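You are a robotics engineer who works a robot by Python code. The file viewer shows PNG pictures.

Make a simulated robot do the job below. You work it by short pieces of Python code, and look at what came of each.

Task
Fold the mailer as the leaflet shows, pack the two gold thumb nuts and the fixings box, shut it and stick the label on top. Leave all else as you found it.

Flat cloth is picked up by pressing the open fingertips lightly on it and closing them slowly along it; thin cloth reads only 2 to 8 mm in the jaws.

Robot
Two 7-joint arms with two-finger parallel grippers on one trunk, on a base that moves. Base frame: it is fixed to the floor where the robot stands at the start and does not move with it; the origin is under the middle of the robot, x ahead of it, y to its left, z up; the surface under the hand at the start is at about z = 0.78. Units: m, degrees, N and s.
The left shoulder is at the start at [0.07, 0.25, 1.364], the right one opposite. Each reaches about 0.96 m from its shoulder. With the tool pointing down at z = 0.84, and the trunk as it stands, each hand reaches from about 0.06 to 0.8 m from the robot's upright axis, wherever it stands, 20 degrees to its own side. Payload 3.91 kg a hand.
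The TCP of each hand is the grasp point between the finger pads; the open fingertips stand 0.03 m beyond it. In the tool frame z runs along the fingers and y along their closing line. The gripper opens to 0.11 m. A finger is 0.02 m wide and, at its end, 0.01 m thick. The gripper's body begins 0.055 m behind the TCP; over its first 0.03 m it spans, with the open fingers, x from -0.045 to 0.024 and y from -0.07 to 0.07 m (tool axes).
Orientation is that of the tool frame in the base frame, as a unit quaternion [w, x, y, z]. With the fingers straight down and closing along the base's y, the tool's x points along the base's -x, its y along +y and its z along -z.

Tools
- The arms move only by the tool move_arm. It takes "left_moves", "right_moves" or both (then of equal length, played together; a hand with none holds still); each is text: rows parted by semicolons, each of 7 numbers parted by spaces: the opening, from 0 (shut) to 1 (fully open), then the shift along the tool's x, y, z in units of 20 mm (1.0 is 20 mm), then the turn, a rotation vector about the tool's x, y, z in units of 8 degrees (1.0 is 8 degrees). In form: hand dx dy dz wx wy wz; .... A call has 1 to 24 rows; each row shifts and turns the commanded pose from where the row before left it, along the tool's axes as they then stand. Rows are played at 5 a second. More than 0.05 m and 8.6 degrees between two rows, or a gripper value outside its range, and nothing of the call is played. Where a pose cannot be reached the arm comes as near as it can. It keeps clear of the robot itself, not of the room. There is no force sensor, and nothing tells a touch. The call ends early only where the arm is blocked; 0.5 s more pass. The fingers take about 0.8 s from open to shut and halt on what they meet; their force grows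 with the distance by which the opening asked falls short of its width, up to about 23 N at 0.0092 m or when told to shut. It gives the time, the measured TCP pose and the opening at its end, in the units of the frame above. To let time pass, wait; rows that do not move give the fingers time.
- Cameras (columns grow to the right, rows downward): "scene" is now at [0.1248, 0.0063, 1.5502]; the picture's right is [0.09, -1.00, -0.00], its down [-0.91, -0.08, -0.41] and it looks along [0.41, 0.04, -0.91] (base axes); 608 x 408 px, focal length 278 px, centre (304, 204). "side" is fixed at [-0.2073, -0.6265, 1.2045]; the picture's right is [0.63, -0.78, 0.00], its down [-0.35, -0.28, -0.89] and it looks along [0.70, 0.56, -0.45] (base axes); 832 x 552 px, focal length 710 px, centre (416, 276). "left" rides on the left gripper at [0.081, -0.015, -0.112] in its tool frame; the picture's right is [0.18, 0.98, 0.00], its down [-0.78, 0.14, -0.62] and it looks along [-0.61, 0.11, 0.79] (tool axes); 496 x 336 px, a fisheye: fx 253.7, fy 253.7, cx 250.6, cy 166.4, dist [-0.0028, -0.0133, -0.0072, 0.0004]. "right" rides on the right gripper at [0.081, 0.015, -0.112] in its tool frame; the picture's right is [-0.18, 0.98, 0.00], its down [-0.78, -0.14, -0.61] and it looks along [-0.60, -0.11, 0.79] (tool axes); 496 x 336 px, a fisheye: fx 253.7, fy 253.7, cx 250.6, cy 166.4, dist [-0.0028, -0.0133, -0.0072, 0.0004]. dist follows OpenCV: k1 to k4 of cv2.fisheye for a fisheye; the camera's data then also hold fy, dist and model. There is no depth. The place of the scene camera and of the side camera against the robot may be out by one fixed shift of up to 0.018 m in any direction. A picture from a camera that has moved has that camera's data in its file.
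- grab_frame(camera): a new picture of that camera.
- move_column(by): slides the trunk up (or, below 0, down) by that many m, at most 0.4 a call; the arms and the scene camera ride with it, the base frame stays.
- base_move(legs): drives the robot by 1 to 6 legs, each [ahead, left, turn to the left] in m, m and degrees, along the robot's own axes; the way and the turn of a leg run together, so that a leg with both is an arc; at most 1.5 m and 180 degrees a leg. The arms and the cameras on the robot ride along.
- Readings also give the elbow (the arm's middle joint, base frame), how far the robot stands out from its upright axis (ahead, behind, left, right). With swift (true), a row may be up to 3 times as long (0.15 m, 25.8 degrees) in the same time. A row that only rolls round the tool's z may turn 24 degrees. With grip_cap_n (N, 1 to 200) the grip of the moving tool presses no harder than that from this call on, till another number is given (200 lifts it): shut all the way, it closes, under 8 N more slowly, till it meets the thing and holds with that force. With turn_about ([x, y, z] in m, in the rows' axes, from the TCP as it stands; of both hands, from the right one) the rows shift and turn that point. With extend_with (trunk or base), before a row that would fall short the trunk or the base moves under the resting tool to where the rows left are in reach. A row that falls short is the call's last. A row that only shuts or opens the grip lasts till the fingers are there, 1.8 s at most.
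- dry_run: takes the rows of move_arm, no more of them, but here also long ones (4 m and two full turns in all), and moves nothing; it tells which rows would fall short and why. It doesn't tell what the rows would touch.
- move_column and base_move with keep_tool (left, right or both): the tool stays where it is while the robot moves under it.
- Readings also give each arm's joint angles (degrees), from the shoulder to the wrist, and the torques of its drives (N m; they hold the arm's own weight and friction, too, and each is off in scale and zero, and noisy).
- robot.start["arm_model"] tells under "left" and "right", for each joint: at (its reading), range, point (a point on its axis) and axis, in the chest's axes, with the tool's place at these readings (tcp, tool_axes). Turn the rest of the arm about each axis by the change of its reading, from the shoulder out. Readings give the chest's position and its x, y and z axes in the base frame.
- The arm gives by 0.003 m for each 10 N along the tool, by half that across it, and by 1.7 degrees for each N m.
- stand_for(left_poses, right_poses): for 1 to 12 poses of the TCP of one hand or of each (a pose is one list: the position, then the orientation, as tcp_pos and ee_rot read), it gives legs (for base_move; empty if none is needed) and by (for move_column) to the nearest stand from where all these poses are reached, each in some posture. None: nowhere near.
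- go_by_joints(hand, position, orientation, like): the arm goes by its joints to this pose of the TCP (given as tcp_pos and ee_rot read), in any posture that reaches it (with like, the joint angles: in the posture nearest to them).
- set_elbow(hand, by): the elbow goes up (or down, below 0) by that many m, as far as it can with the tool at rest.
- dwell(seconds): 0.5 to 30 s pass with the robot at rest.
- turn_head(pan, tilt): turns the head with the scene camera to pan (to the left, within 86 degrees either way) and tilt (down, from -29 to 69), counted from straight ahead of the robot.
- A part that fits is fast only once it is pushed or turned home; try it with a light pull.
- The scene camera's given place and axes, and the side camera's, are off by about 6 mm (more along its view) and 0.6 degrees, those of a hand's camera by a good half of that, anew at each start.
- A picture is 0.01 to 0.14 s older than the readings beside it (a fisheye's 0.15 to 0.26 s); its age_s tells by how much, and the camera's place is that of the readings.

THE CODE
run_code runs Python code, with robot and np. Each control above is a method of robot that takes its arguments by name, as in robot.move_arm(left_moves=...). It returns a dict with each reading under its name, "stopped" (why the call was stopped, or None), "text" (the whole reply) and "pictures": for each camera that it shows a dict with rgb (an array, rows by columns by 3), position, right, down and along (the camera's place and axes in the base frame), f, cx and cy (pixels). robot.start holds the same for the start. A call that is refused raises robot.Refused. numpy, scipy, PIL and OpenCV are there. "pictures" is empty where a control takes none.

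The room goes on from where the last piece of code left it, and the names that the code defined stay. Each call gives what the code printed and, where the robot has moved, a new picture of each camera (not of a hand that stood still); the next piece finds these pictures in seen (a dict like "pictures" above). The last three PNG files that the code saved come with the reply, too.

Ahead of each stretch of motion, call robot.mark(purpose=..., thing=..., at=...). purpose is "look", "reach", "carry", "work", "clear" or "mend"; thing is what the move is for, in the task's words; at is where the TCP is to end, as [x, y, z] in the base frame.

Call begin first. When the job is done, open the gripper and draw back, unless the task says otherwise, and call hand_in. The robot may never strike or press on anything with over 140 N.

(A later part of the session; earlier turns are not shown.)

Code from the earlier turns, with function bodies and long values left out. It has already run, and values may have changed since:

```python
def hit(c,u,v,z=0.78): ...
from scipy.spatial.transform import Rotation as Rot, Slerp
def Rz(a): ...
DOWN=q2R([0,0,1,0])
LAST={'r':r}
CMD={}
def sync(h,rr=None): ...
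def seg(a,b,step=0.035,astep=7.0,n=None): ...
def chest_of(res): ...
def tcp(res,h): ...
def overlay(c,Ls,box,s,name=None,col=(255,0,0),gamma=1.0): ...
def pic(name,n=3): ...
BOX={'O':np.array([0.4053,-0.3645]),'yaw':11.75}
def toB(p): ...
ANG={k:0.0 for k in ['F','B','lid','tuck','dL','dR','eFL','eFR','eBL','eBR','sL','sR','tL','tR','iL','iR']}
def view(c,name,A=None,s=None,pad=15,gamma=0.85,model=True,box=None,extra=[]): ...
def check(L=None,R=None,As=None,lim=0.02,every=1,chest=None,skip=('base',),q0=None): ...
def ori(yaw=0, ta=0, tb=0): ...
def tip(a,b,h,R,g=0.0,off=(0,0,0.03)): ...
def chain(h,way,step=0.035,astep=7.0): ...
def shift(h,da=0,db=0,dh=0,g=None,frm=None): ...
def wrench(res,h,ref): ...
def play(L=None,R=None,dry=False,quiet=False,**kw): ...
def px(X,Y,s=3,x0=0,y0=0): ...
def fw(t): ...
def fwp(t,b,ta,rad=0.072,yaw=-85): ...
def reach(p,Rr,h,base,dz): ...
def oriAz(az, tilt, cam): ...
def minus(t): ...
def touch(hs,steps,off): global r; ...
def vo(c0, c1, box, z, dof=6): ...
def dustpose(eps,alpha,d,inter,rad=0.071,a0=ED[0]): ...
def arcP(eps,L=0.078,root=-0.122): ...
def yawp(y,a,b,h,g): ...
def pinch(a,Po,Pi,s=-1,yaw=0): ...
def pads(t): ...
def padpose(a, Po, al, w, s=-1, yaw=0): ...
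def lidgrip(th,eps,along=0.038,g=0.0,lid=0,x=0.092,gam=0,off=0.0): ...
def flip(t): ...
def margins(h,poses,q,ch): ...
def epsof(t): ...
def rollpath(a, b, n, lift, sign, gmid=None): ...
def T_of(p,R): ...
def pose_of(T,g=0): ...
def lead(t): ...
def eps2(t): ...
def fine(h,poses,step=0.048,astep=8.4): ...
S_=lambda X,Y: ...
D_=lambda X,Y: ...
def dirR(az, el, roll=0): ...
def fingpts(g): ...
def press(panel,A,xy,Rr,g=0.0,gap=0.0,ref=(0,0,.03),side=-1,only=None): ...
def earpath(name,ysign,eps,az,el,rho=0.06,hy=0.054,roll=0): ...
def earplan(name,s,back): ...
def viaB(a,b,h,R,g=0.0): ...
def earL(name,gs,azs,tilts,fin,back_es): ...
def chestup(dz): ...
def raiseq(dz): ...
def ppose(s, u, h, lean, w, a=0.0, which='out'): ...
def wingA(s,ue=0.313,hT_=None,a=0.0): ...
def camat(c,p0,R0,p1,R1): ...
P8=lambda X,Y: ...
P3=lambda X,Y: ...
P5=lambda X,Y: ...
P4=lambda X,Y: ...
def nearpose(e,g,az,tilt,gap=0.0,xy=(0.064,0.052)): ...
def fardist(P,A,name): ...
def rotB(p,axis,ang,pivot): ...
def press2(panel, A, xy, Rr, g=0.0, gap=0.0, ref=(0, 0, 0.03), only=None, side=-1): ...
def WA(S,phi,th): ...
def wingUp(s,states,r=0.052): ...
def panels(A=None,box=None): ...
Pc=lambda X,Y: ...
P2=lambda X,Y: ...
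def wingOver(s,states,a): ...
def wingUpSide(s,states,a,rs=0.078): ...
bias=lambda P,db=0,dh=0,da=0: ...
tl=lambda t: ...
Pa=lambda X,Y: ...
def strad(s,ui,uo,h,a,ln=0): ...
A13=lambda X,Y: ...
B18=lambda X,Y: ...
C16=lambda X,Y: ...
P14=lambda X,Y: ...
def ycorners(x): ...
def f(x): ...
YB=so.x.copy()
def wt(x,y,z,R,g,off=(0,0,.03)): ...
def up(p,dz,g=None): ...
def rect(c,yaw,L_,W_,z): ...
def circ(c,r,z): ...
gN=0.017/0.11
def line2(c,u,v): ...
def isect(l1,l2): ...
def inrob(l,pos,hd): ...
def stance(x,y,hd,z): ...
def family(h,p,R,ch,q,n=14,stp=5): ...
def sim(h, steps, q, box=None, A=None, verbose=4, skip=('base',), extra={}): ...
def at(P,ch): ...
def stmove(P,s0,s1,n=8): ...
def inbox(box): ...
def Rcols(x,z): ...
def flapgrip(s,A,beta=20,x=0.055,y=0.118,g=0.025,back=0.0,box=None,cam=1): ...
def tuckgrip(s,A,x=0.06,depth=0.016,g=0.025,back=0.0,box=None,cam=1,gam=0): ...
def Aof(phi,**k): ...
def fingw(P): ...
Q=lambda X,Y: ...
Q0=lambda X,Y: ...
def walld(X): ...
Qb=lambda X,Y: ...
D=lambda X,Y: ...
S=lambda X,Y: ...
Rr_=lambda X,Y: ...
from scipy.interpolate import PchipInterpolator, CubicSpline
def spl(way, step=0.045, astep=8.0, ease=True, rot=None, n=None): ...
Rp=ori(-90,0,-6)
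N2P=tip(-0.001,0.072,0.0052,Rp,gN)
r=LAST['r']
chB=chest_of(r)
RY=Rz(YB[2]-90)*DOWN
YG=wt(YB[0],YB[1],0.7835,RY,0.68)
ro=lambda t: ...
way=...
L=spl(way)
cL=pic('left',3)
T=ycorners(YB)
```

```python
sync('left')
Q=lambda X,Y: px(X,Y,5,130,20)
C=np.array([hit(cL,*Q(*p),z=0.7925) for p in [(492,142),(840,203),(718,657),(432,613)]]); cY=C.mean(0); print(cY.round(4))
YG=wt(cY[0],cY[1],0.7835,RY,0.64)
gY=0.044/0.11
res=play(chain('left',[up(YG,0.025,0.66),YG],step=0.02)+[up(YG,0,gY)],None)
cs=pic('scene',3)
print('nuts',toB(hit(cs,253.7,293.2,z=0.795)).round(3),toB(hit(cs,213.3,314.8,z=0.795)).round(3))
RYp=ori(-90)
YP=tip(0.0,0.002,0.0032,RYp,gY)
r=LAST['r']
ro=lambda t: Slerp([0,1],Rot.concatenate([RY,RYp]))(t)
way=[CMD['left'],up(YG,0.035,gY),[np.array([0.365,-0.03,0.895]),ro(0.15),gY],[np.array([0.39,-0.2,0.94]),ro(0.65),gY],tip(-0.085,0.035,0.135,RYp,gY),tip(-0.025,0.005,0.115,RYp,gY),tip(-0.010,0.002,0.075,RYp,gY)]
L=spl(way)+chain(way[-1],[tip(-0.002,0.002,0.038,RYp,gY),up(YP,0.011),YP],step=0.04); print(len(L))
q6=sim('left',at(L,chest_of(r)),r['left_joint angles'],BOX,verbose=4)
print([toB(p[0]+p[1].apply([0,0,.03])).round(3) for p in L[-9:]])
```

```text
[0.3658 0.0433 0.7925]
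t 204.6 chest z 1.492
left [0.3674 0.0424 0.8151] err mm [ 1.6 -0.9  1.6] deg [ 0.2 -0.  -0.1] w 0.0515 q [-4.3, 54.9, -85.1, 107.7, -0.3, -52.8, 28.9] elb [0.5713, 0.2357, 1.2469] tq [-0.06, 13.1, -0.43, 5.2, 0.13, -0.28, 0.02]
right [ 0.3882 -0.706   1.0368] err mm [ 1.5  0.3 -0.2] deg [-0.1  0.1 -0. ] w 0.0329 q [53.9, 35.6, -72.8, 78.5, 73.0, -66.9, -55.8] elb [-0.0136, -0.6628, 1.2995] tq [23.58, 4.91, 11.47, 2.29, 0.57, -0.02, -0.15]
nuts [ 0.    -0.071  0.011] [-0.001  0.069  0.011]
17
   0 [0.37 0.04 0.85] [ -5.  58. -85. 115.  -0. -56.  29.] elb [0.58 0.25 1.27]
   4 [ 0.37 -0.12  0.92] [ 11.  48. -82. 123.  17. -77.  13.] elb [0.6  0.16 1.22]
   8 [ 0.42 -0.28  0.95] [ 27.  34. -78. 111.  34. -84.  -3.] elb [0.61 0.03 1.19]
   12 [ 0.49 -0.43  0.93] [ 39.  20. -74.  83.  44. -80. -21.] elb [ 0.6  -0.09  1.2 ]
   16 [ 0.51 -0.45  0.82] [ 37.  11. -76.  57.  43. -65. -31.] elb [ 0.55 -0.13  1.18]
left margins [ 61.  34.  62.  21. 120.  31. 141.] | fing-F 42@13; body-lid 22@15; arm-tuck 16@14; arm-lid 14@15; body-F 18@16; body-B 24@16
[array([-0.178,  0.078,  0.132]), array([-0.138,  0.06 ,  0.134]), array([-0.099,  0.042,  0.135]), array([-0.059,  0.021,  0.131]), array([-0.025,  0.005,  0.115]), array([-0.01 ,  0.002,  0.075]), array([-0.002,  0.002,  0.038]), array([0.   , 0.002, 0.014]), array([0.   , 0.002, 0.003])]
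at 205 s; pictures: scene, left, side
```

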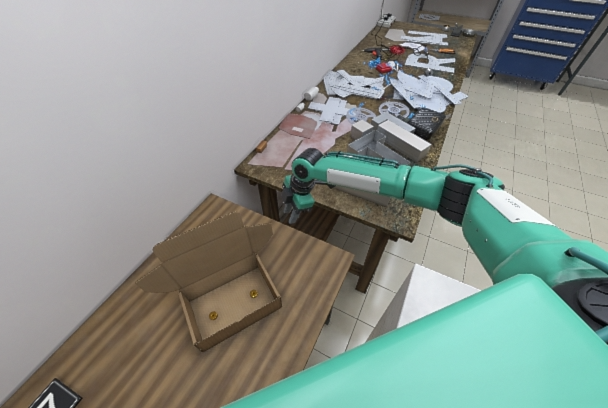

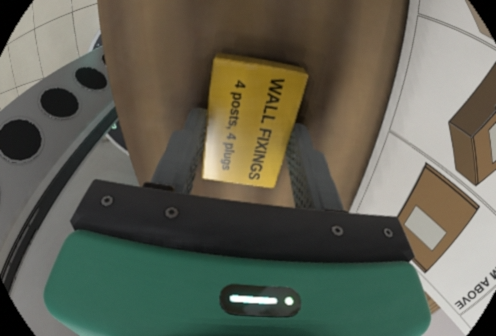

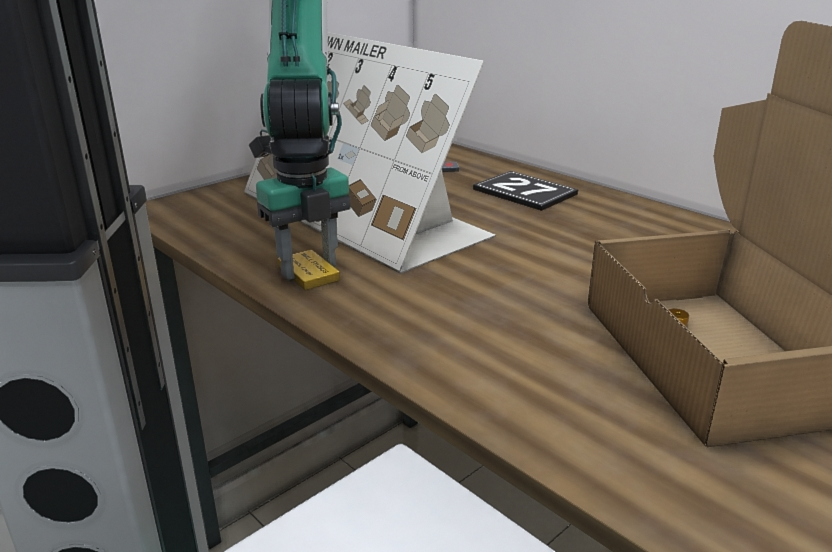

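```python
YP=tip(-0.001,-0.001,0.0030,RYp,gY)
robot.mark(purpose='carry',thing='fixings box into the mailer',at=[float(v) for v in YP[0]])
way[-1]=tip(-0.012,-0.001,0.07,RYp,gY)
res=play(spl(way),None)
if not res['stopped']:
    e=tcp(res,'left')[0]-CMD['left'][0]; e[2]=0; CMD['left'][0]=CMD['left'][0]+0.7*e
    res=play(chain('left',[tip(-0.003,-0.001,0.036,RYp,gY),up(YP,0.010),YP],step=0.04)+[up(YP,0,0.6)],None)
cL=pic('left',3)
```

```text
t 208.6 chest z 1.4897
left [ 0.4979 -0.451   0.883 ] err mm [ 1.1 -3.7 -0.6] deg [0.3 0.2 0. ] w 0.0514 q [38.5, 16.7, -75.0, 73.2, 43.5, -74.3, -24.4] elb [0.5767, -0.1035, 1.1894] tq [18.2, -0.69, 6.58, 5.9, 0.06, -0.08, -0.03]
right [ 0.3871 -0.7072  1.0382] err mm [ 0.4 -0.9  1.2] deg [-0.1 -0.  -0. ] w 0.0329 q [54.0, 35.9, -72.8, 79.1, 72.9, -67.0, -55.4] elb [-0.0147, -0.6613, 1.2972] tq [23.82, 5.53, 13.49, 3.3, 0.76, 0.01, -0.18]
t 209.7 chest z 1.4897
left [ 0.506  -0.4536  0.8158] err mm [ 0.7  0.7 -0.8] deg [ 0.2 -0.2 -0.5] w 0.0662 q [36.6, 11.5, -75.6, 58.7, 42.4, -65.5, -30.1] elb [0.5474, -0.1235, 1.1732] tq [17.98, -1.21, 5.25, 5.48, -0.06, -0.1, 0.05]
right [ 0.3869 -0.7073  1.0382] err mm [ 0.2 -1.   1.2] deg [-0.1  0.1 -0. ] w 0.0329 q [54.0, 35.9, -72.8, 79.1, 72.9, -67.0, -55.4] elb [-0.0199, -0.6625, 1.2957] tq [22.82, 4.42, 12.59, 2.71, 0.66, -0.01, -0.2]
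at 210 s; pictures: scene, left, side
```

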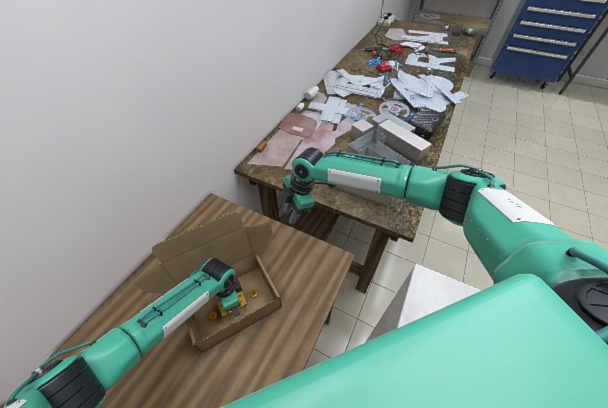

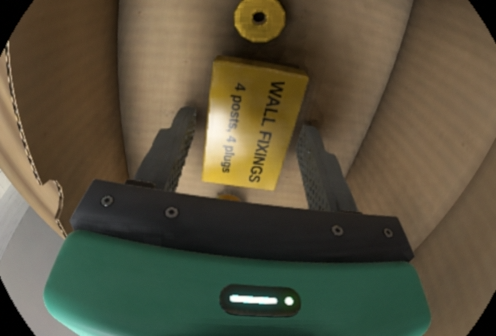

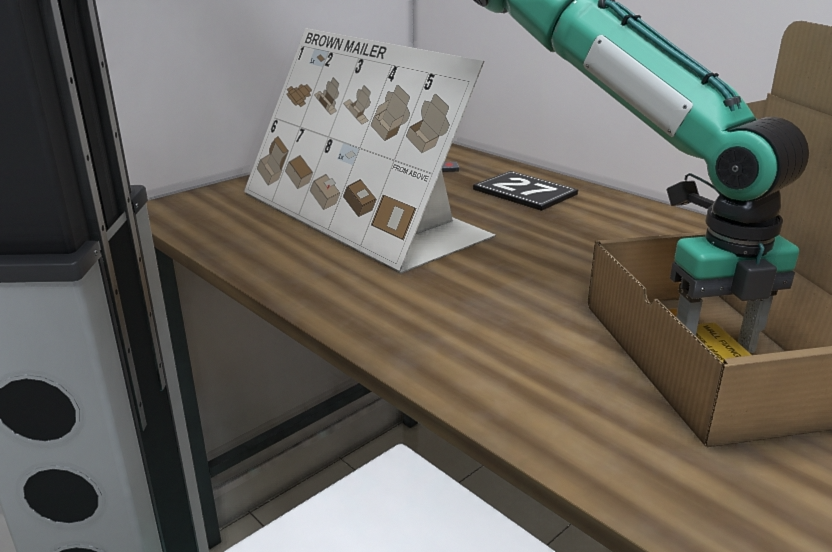

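```python
r=LAST['r']; chB=chest_of(r)
FL=flapgrip(1,{},15,g=0.3)
LH=shift('left',db=0.045,dh=0.035,g=0.3,frm=FL)
way=[CMD['left'],tip(-0.004,0.0,0.04,RYp,0.6),tip(-0.02,0.01,0.09,RYp,0.57),tip(-0.035,0.09,0.16,ori(-90,0,-5),0.48),tip(-0.01,0.2,0.225,ori(-90,0,-12),0.38),LH]
L=spl(way); print(len(L))
q=sim('left',at(L+seg(LH,FL,n=2),chB),r['left_joint angles'],BOX,verbose=4)
robot.mark(purpose='reach',thing="lid's left dust flap",at=[float(v) for v in FL[0]])
res=play(L,None)
cL=pic('left',4); cR=pic('right',4); cd=pic('side',4); cs=pic('scene',4)
view(cL,'l.png',box=(60,20,330,240),s=5)
view(cd,'d.png',box=(660,0,832,260),s=5)
view(cs,'s.png',box=(105,180,325,360),s=6)
```

```text
11
   0 [ 0.5  -0.45  0.86] [ 38.  15. -75.  67.  43. -71. -27.] elb [ 0.57 -0.11  1.18]
   4 [ 0.54 -0.36  0.97] [ 37.  35. -70.  99.  48. -78. -23.] elb [0.64 0.   1.22]
   8 [ 0.65 -0.29  1.04] [ 37.  54. -61. 105.  65. -70. -38.] elb [0.68 0.11 1.3 ]
   12 [ 0.69 -0.37  1.02] [ 41.  44. -61.  88.  66. -68. -46.] elb [0.68 0.04 1.27]
left margins [102.  38.  72.  37.  93.  37. 124.] | fing-F 30@1; body-F 44@0; body-lid 26@0; arm-lid 20@0; arm-tuck 19@0; fing-dL 16@11; body-tuck 38@12
t 212.5 chest z 1.4904
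left [ 0.7223 -0.3333  1.0552] err mm [1.1 0.4 2.6] deg [ 0.5  0.2 -0.1] w 0.0324 q [42.5, 50.6, -59.7, 91.8, 71.1, -70.4, -48.2] elb [0.6909, 0.0718, 1.3033] tq [17.57, 10.19, 9.02, 4.06, 0.06, 0.25, 0.05]
right [ 0.3876 -0.7049  1.038 ] err mm [0.9 1.4 1. ] deg [-0.1  0.1 -0. ] w 0.0329 q [53.9, 35.9, -72.8, 79.1, 72.8, -66.9, -55.5] elb [-0.0199, -0.6625, 1.2957] tq [23.41, 5.05, 13.18, 2.8, 0.69, 0.08, -0.16]
l.png box (60, 20, 330, 240) scale 5
d.png box (660, 0, 832, 260) scale 5
s.png box (105, 180, 325, 360) scale 6
at 213 s; pictures: scene, left, side, l.png, d.png, s.png
```

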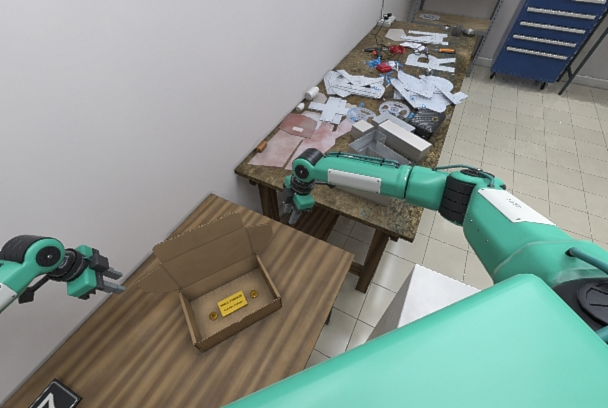

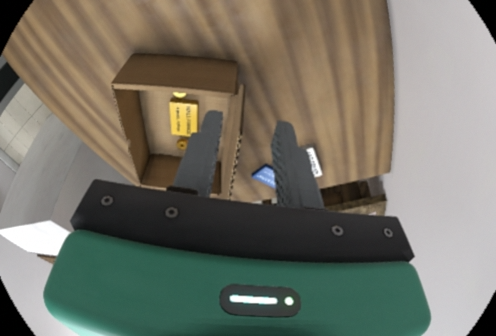

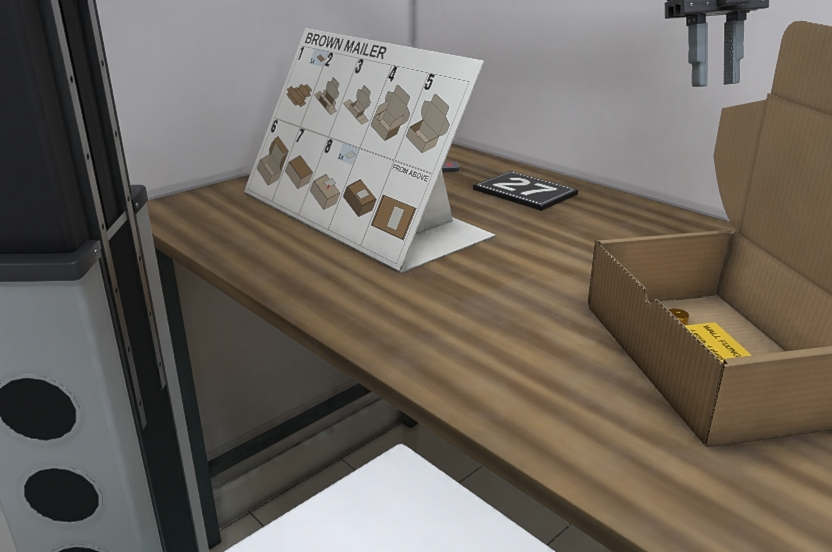

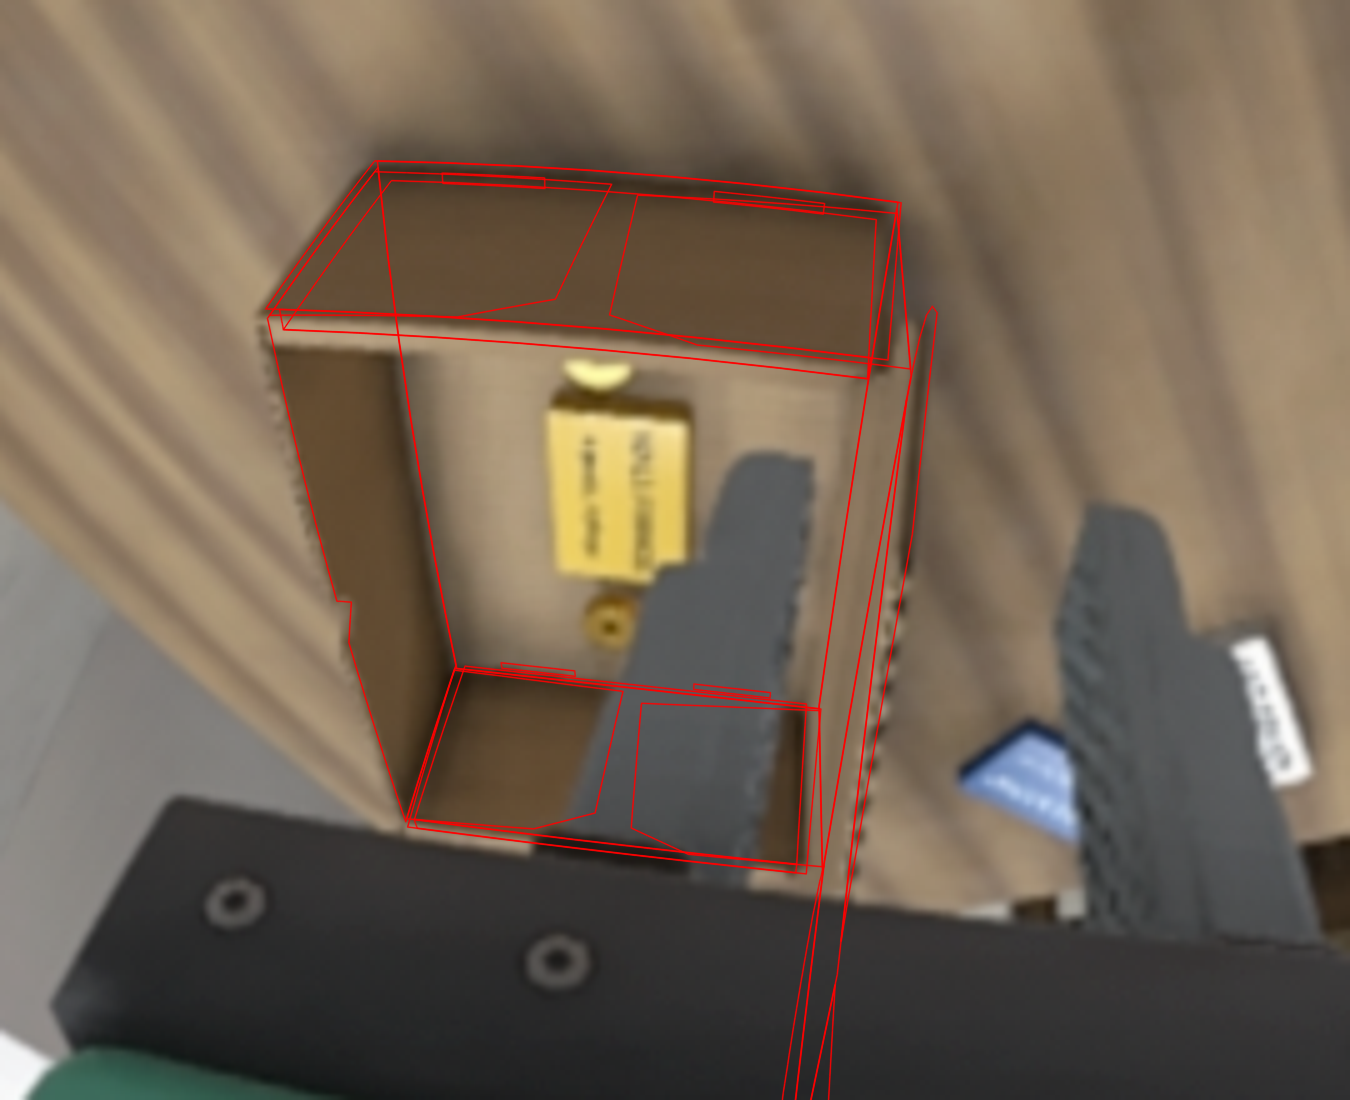

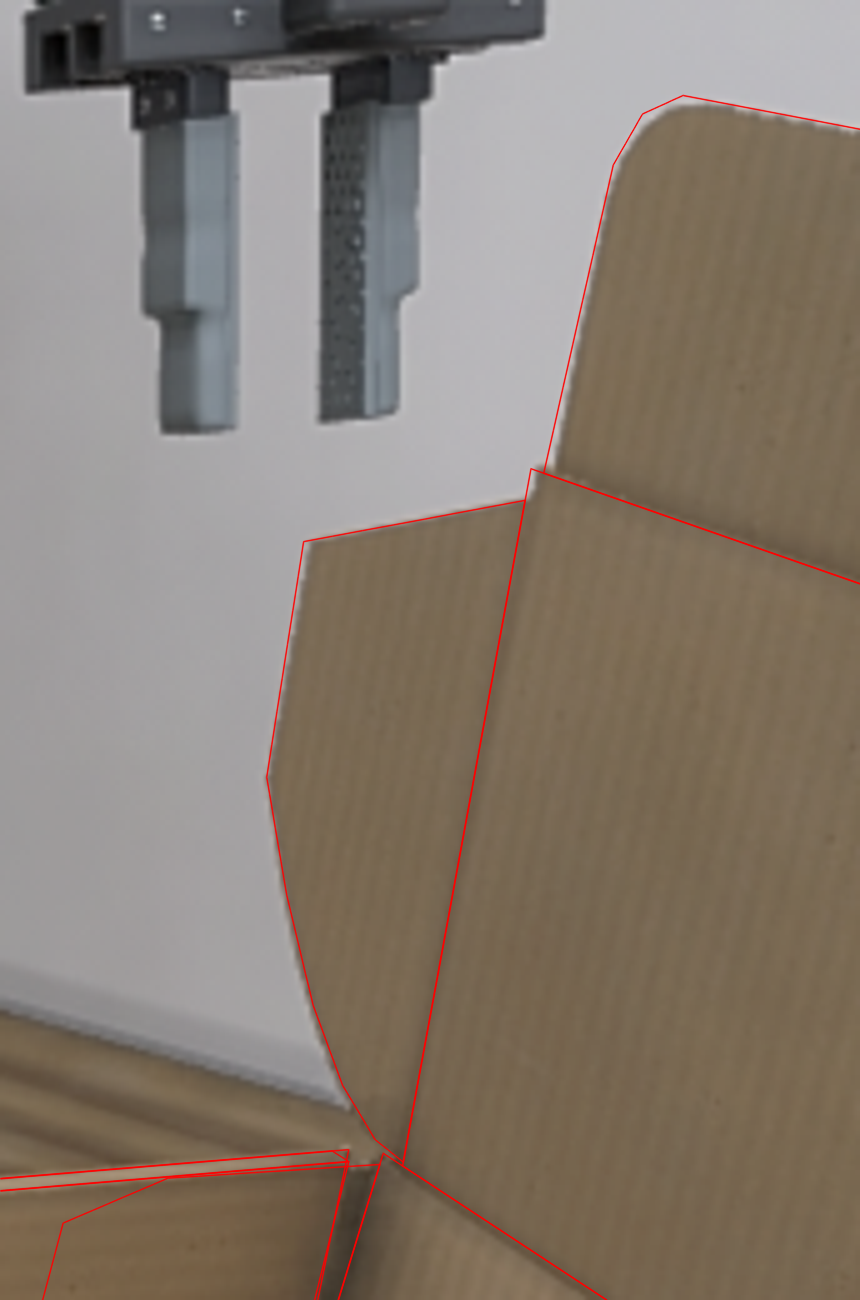

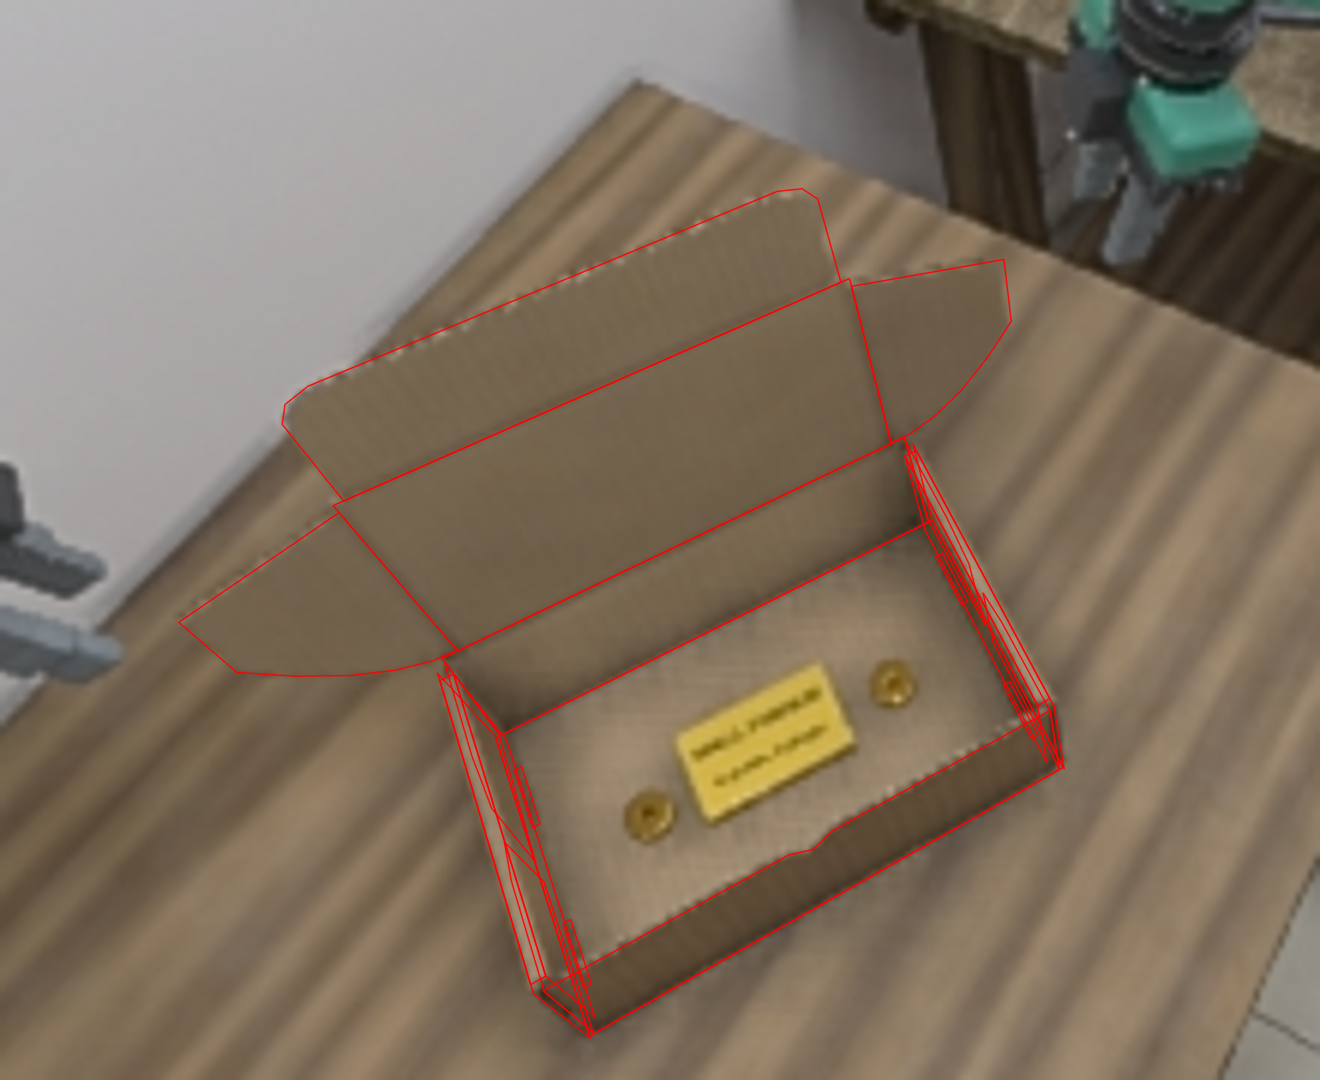

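```python
sync('left'); r=LAST['r']; chB=chest_of(r)
view(cR,'r.png',box=(200,50,420,230),s=5)
ANG['dR']=1; ANG['dL']=0; ANG['lid']=7.0
phi0=180-ANG['B']-ANG['lid']; print(phi0)
gF=0.024
th=np.linspace(0,103,14)[1:]
ph=np.interp(th,[0,35,70,103],[phi0,94,93,88])
A1=[Aof(p,dL=t,dR=t) for p,t in zip(ph,th)]
A2=[Aof(p,dL=t,dR=t) for p,t in zip(np.linspace(88,40,8)[1:],[103,103,102,100,98,96,94])]
BETA=15
FL=flapgrip(1,{},BETA,g=0.25); FR=flapgrip(-1,{},BETA,g=0.25)
La=seg(CMD['left'],FL,n=3); Ra=seg(CMD['right'],FR,n=3)
L1=[flapgrip(1,A,BETA,g=gF) for A in A1]; R1=[flapgrip(-1,A,BETA,g=gF) for A in A1]
L2=[flapgrip(1,A,BETA,g=gF) for A in A2]; R2_=[flapgrip(-1,A,BETA,g=gF) for A in A2]
q=check(La+L1+L2,Ra+R1+R2_,As=[{}]*3+A1+A2,lim=0.03,skip=('base','dL','dR'))
sim('left',at(La+L1+L2,chB),r['left_joint angles'],verbose=5); sim('right',at(Ra+R1+R2_,chB),r['right_joint angles'],verbose=5)
play(La+L1+L2,Ra+R1+R2_,dry=True)
```

```text
r.png box (200, 50, 420, 230) scale 5
88.0
left q [ 10.  32. -71.  95. -49. -69. 107.] elbow [0.533 0.094 1.147]
right q [ 22.  26. -83.  89. -46. -59. 104.] elbow [-0.057 -0.521  1.15 ]
left body - tuck 19mm@16; right body - tuck 19mm@16; left fing - eFL 29mm@22; left fing - sL 25mm@22; left fing - tL 24mm@22; left fing - iL 24mm@22; right fing - eFR 30mm@22; right fing - sR 25mm@22; right fing - tR 24mm@22; right fing - iR 24mm@22
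   0 [ 0.71 -0.35  1.04] [ 42.  48. -60.  90.  70. -70. -48.] elb [0.69 0.06 1.29]
   5 [ 0.68 -0.36  1.02] [ 39.  44. -60.  91.  62. -69. -19.] elb [0.67 0.04 1.26]
   10 [ 0.64 -0.37  1.02] [ 34.  40. -57.  99.  45. -76.  31.] elb [0.65 0.04 1.23]
   15 [ 0.6  -0.39  1.02] [ 29.  30. -54. 101.  24. -89.  73.] elb [0.6  0.   1.19]
   20 [ 0.55 -0.34  0.95] [ 14.  34. -67. 104. -27. -72.  95.] elb [0.56 0.09 1.16]
   22 [ 0.54 -0.33  0.92] [ 10.  32. -71.  95. -49. -69. 107.] elb [0.53 0.09 1.15]
left margins [76. 53. 76. 37. 94. 26. 65.] | arm-leaflet 44@16
   0 [ 0.41 -0.69  1.03] [ 54.  32. -74.  75.  73. -68. -56.] elb [ 0.01 -0.66  1.29]
   5 [ 0.45 -0.64  1.02] [ 53.  25. -74.  75.  67. -69. -30.] elb [ 0.05 -0.64  1.27]
   10 [ 0.45 -0.6   1.02] [ 49.  25. -73.  85.  51. -73.  21.] elb [ 0.04 -0.62  1.25]
   15 [ 0.46 -0.56  1.02] [ 43.  18. -70.  89.  30. -83.  67.] elb [ 0.06 -0.58  1.21]
   20 [ 0.4  -0.51  0.95] [ 28.  26. -81.  97. -20. -64.  91.] elb [-0.04 -0.55  1.17]
   22 [ 0.39 -0.51  0.92] [ 22.  26. -83.  89. -46. -59. 104.] elb [-0.06 -0.52  1.15]
right margins [88. 41. 64. 45. 91. 32. 68.] | clear
every row is in reach
at 213 s; pictures: scene, side, r.png
```

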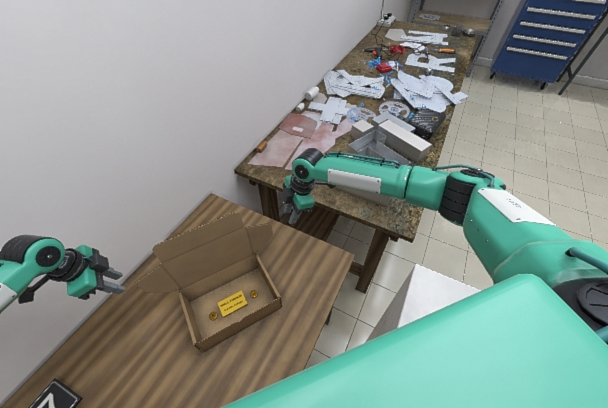

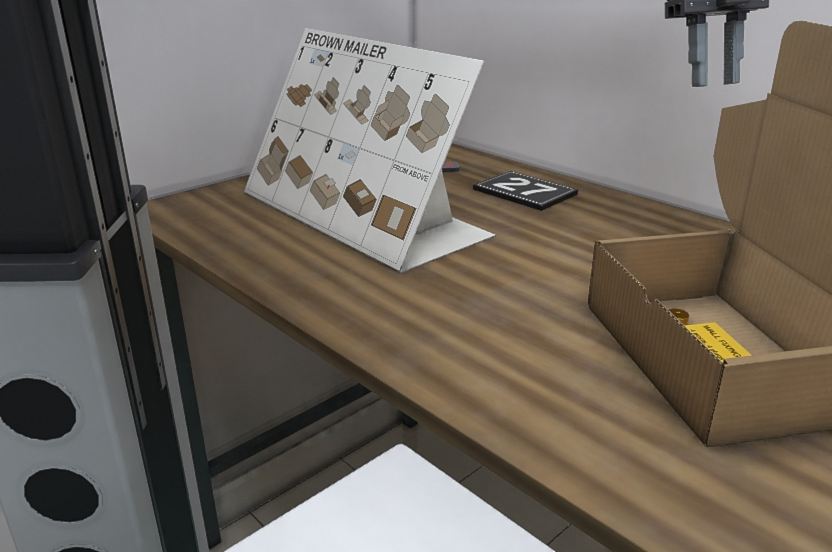

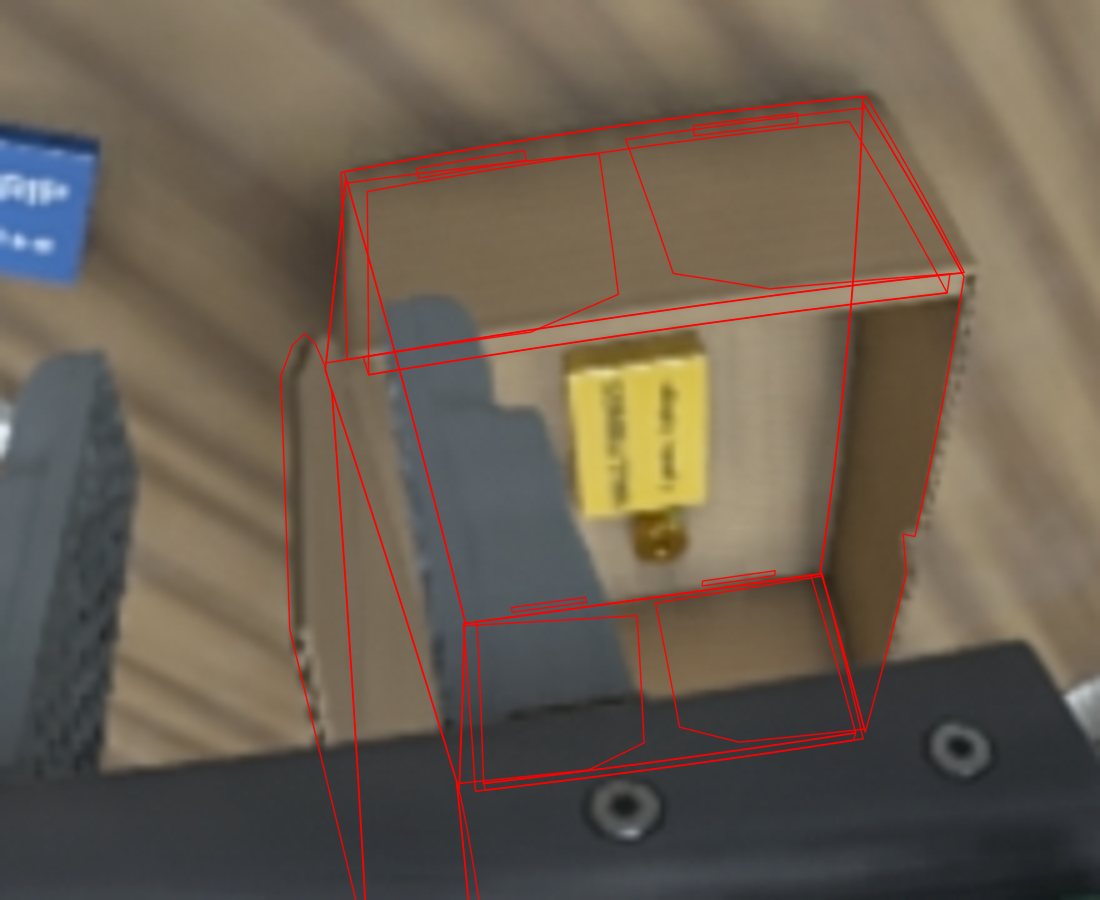

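```python
robot.mark(purpose='reach',thing="lid's two dust flaps",at=[float(v) for v in FL[0]])
res=play(La+[up(FL,0,gF)],Ra+[up(FR,0,gF)])
ref=res
if not res['stopped']:
    robot.mark(purpose='work',thing="fold the lid's dust flaps",at=[float(v) for v in L1[-1][0]])
    res=play(L1,R1)
    print(wrench(res,'left',ref),wrench(res,'right',ref))
cL=pic('left',3); cR=pic('right',3); cd=pic('side',3); cs=pic('scene',3)
view(cL,'l.png',A=A1[-1],box=(0,0,496,336),s=3)
view(cR,'r.png',A=A1[-1],box=(0,0,496,336),s=3)
view(cd,'d.png',A=A1[-1],box=(560,0,832,460),s=3)
```

```text
t 214.7 chest z 1.4914
left [ 0.6943 -0.3686  1.0168] err mm [ 0.9  0.5 -0.8] deg [-0.5  0.  -0.2] w 0.0034 q [41.3, 44.5, -61.5, 88.2, 66.7, -67.7, -46.1] elb [0.6774, 0.0411, 1.2753] tq [18.53, 8.52, 8.73, 4.39, 0.12, 0.15, 0.03]
right [ 0.4545 -0.6527  1.0149] err mm [-1.8 -0.1 -2.7] deg [ 0.1 -0.1  0.1] w 0.0034 q [54.4, 24.8, -74.5, 71.1, 71.4, -68.7, -57.0] elb [0.0557, -0.642, 1.2803] tq [24.9, 3.03, 12.17, 3.49, 0.5, -0.04, -0.2]
t 217.8 chest z 1.4892
left [ 0.5967 -0.39    1.0138] err mm [-0.5 -0.9 -1.7] deg [-0.2 -0.1  0.1] w 0.0033 q [28.4, 30.0, -53.8, 101.4, 23.7, -89.0, 73.7] elb [0.6007, 0.0063, 1.1841] tq [15.67, 4.38, 6.04, 6.08, -0.11, 0.27, 0.03]
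right [ 0.4576 -0.5569  1.0139] err mm [-1.7 -1.8 -1.6] deg [-0.3 -0.  -0.2] w 0.0031 q [42.3, 18.5, -69.8, 89.2, 29.6, -83.0, 67.3] elb [0.0589, -0.5815, 1.21] tq [21.66, -3.17, 11.91, 6.72, 0.49, 0.1, -0.18]
[-1.9 -3.4 -1.8] [-2.9  5.1  1.7]
l.png box (0, 0, 496, 336) scale 3
r.png box (0, 0, 496, 336) scale 3
d.png box (560, 0, 832, 460) scale 3
at 218 s; pictures: scene, right, left, side, l.png, r.png, d.png
```

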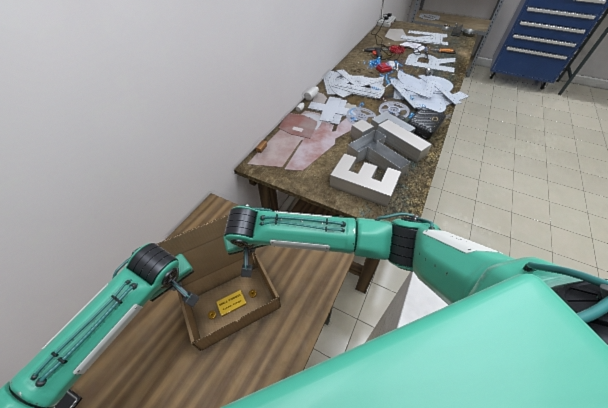

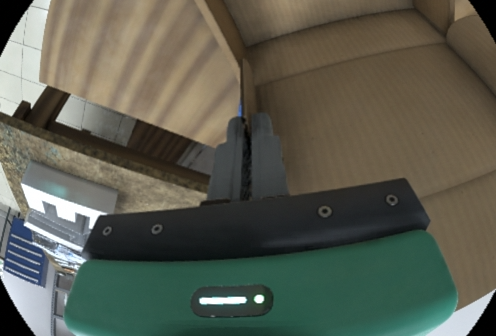

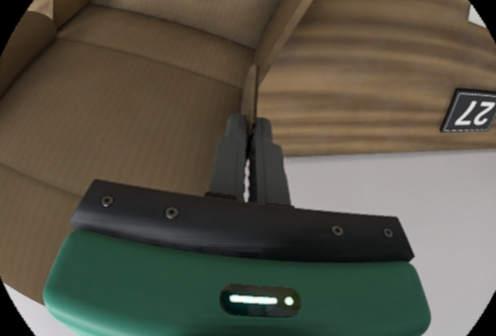

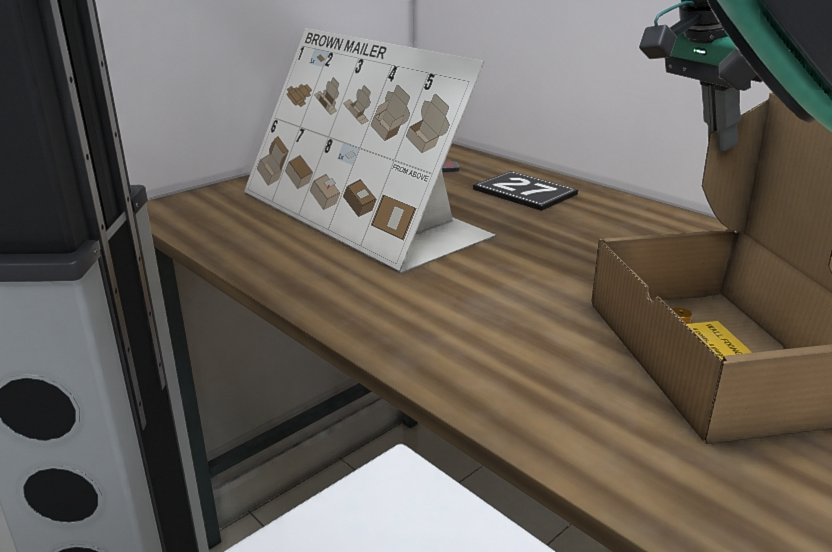

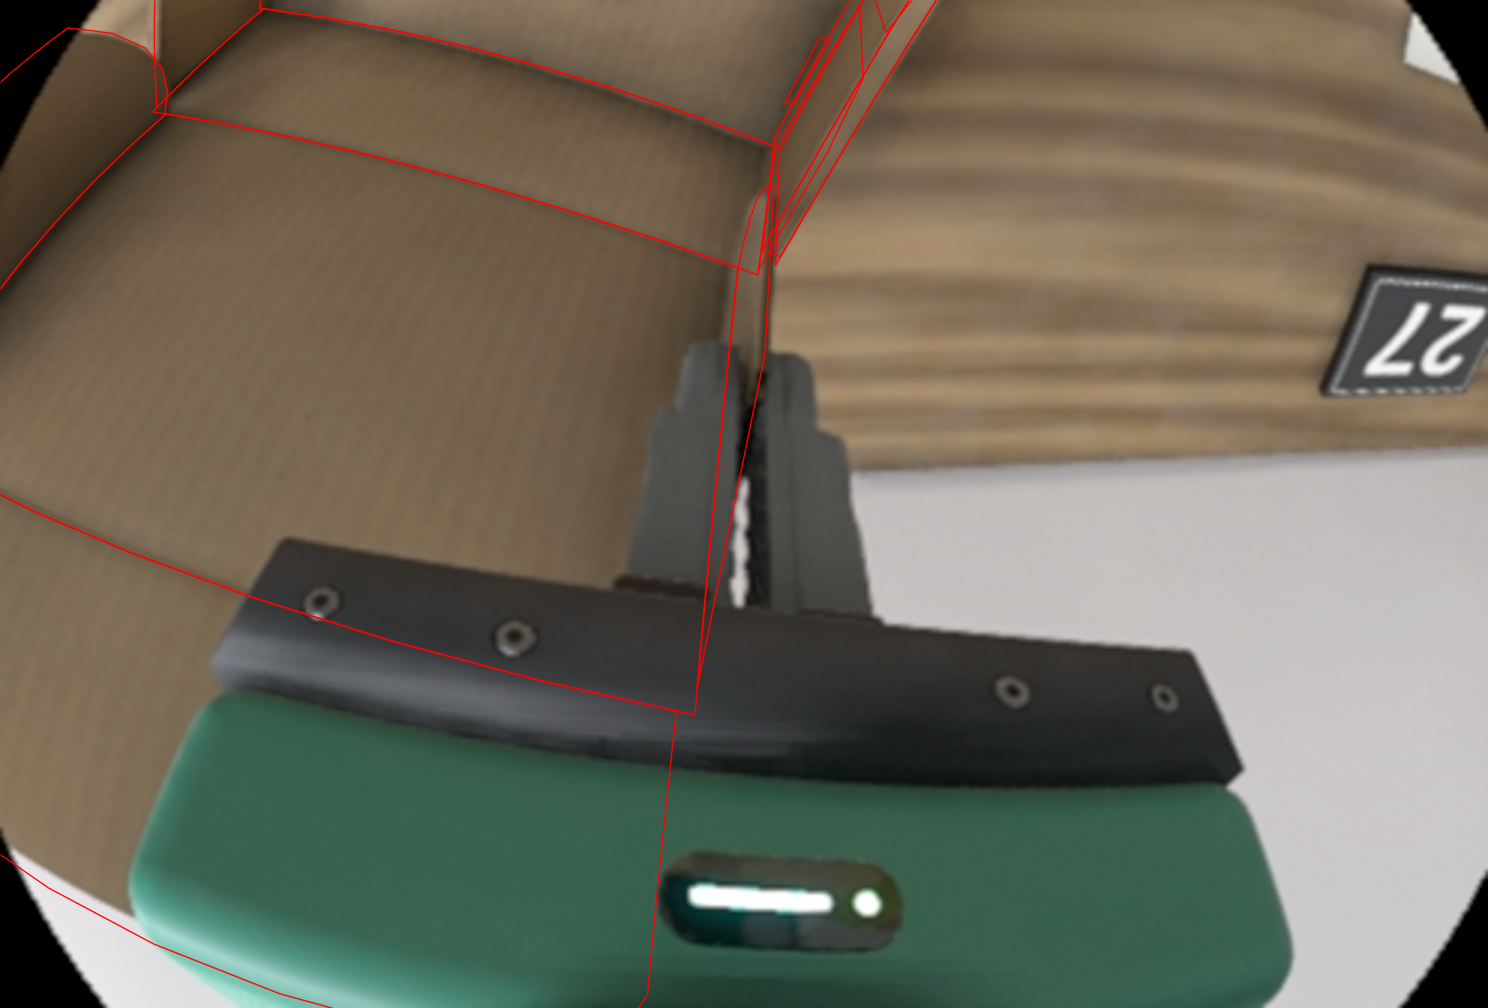

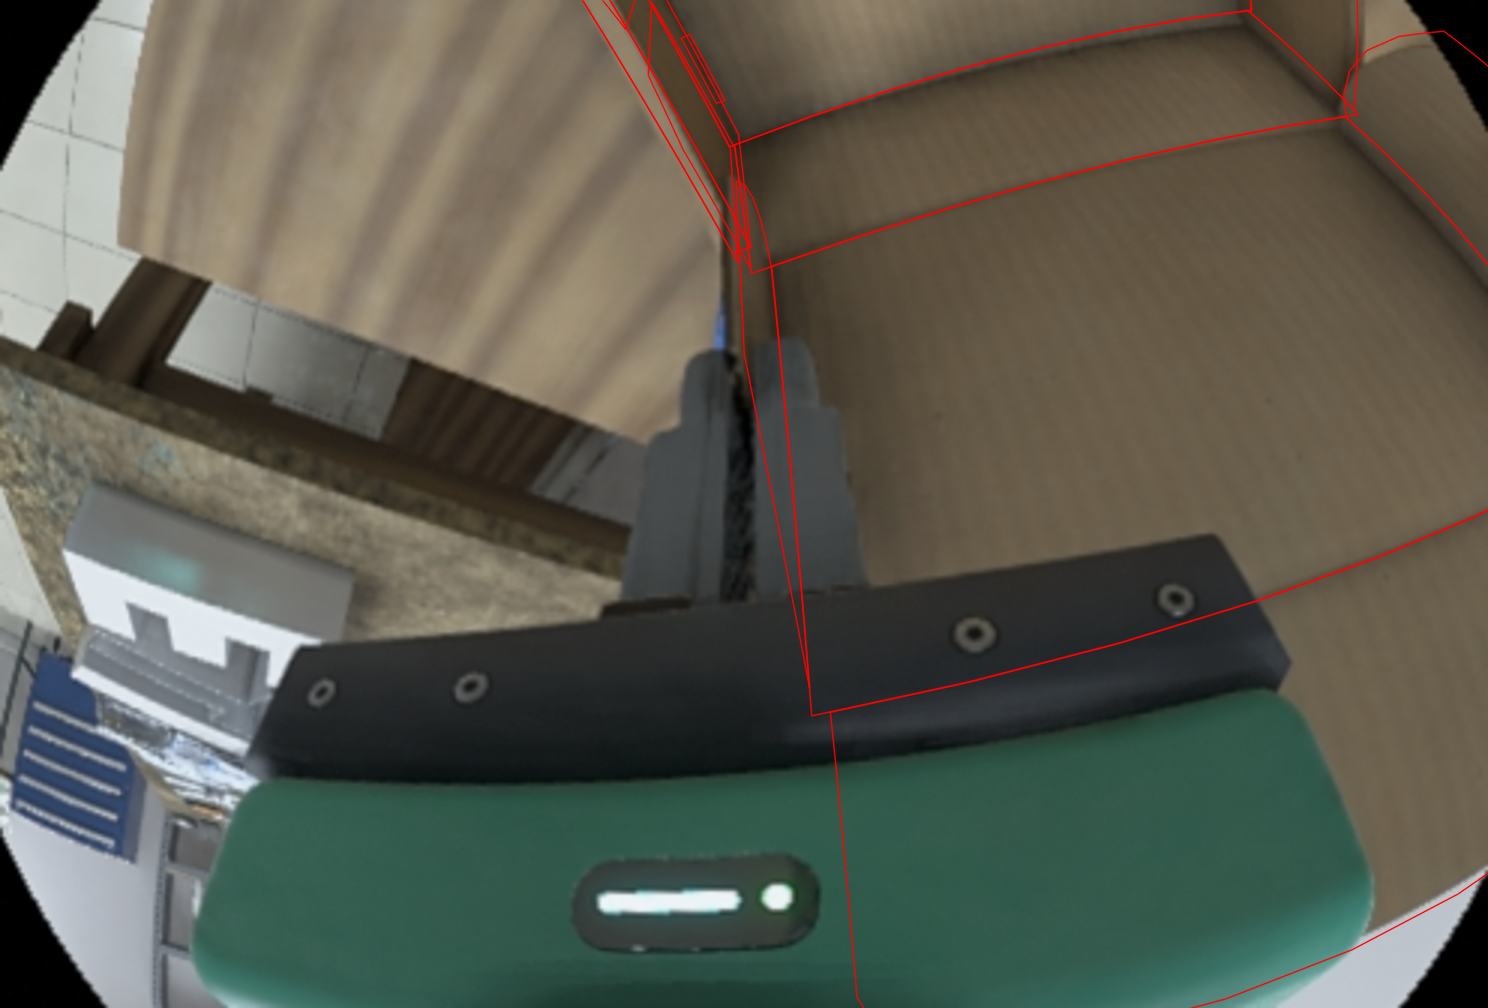

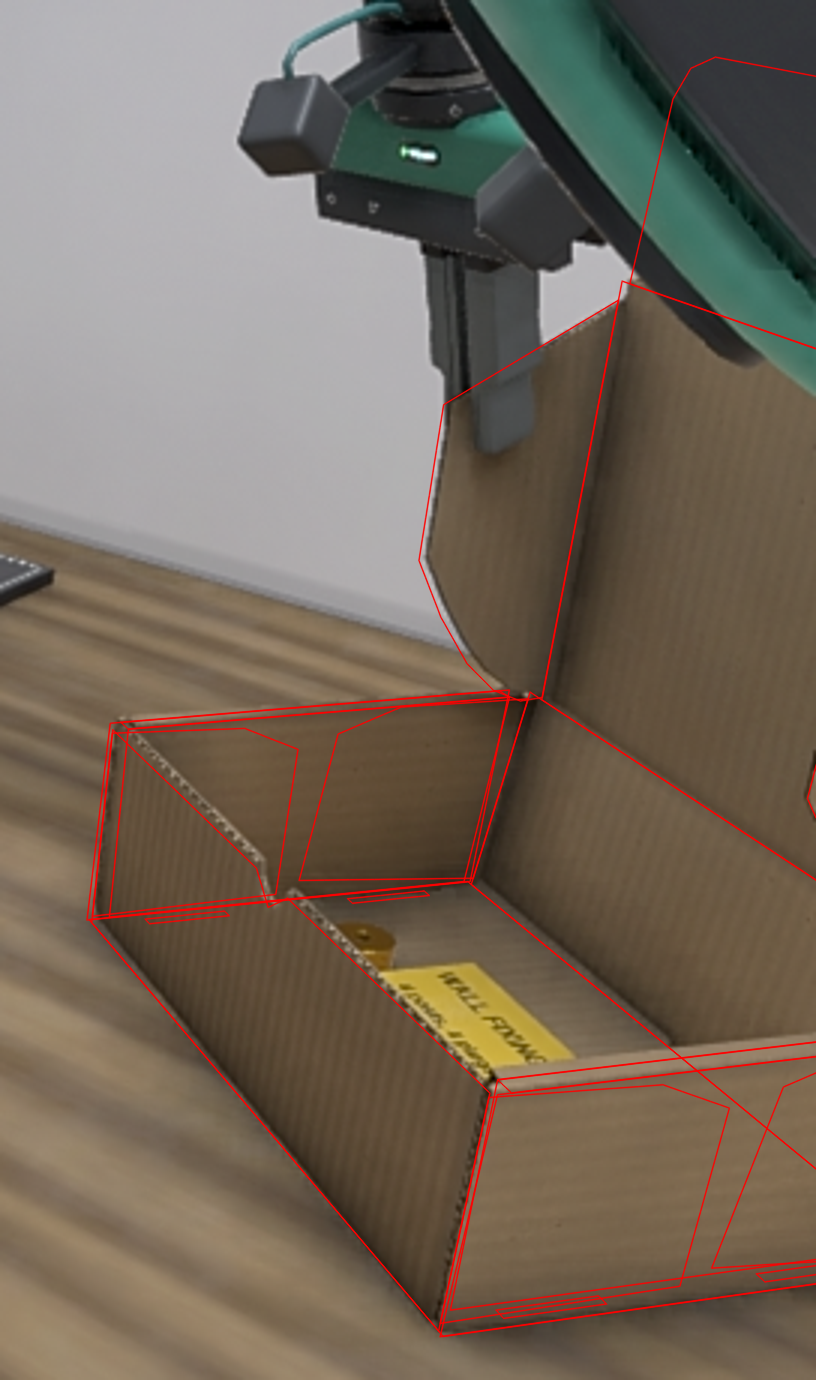

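```python
robot.mark(purpose='work',thing="lower the lid, dust flaps inside",at=[float(v) for v in L2[-1][0]])
res=play(L2,R2_)
cL=pic('left',3); cR=pic('right',3); cd=pic('side',3); cs=pic('scene',3)
view(cL,'l.png',A=A2[-1],box=(0,0,496,336),s=3)
view(cs,'s.png',A=A2[-1],box=(105,200,325,380),s=6)
view(cd,'d.png',A=A2[-1],box=(480,0,832,460),s=3)
```

```text
t 219.6 chest z 1.49
left [ 0.5373 -0.3269  0.9129] err mm [ 0.5 -0.6 -4.4] deg [-0.5 -0.2 -0.2] w 0.0027 q [9.6, 31.4, -70.7, 94.4, -50.5, -68.2, 108.0] elb [0.5322, 0.0953, 1.1447] tq [8.55, 4.32, 3.86, 7.92, -0.85, -0.33, 0.01]
right [ 0.3855 -0.5081  0.918 ] err mm [-1.  -0.9  0.7] deg [-0.4 -0.2  0. ] w 0.0033 q [21.3, 26.0, -82.0, 89.5, -46.9, -58.4, 103.8] elb [-0.0611, -0.5212, 1.1483] tq [11.55, 0.85, 7.0, 6.16, 0.13, -0.12, -0.1]
l.png box (0, 0, 496, 336) scale 3
s.png box (105, 200, 325, 380) scale 6
d.png box (480, 0, 832, 460) scale 3
at 220 s; pictures: scene, right, left, side, l.png, s.png, d.png
```

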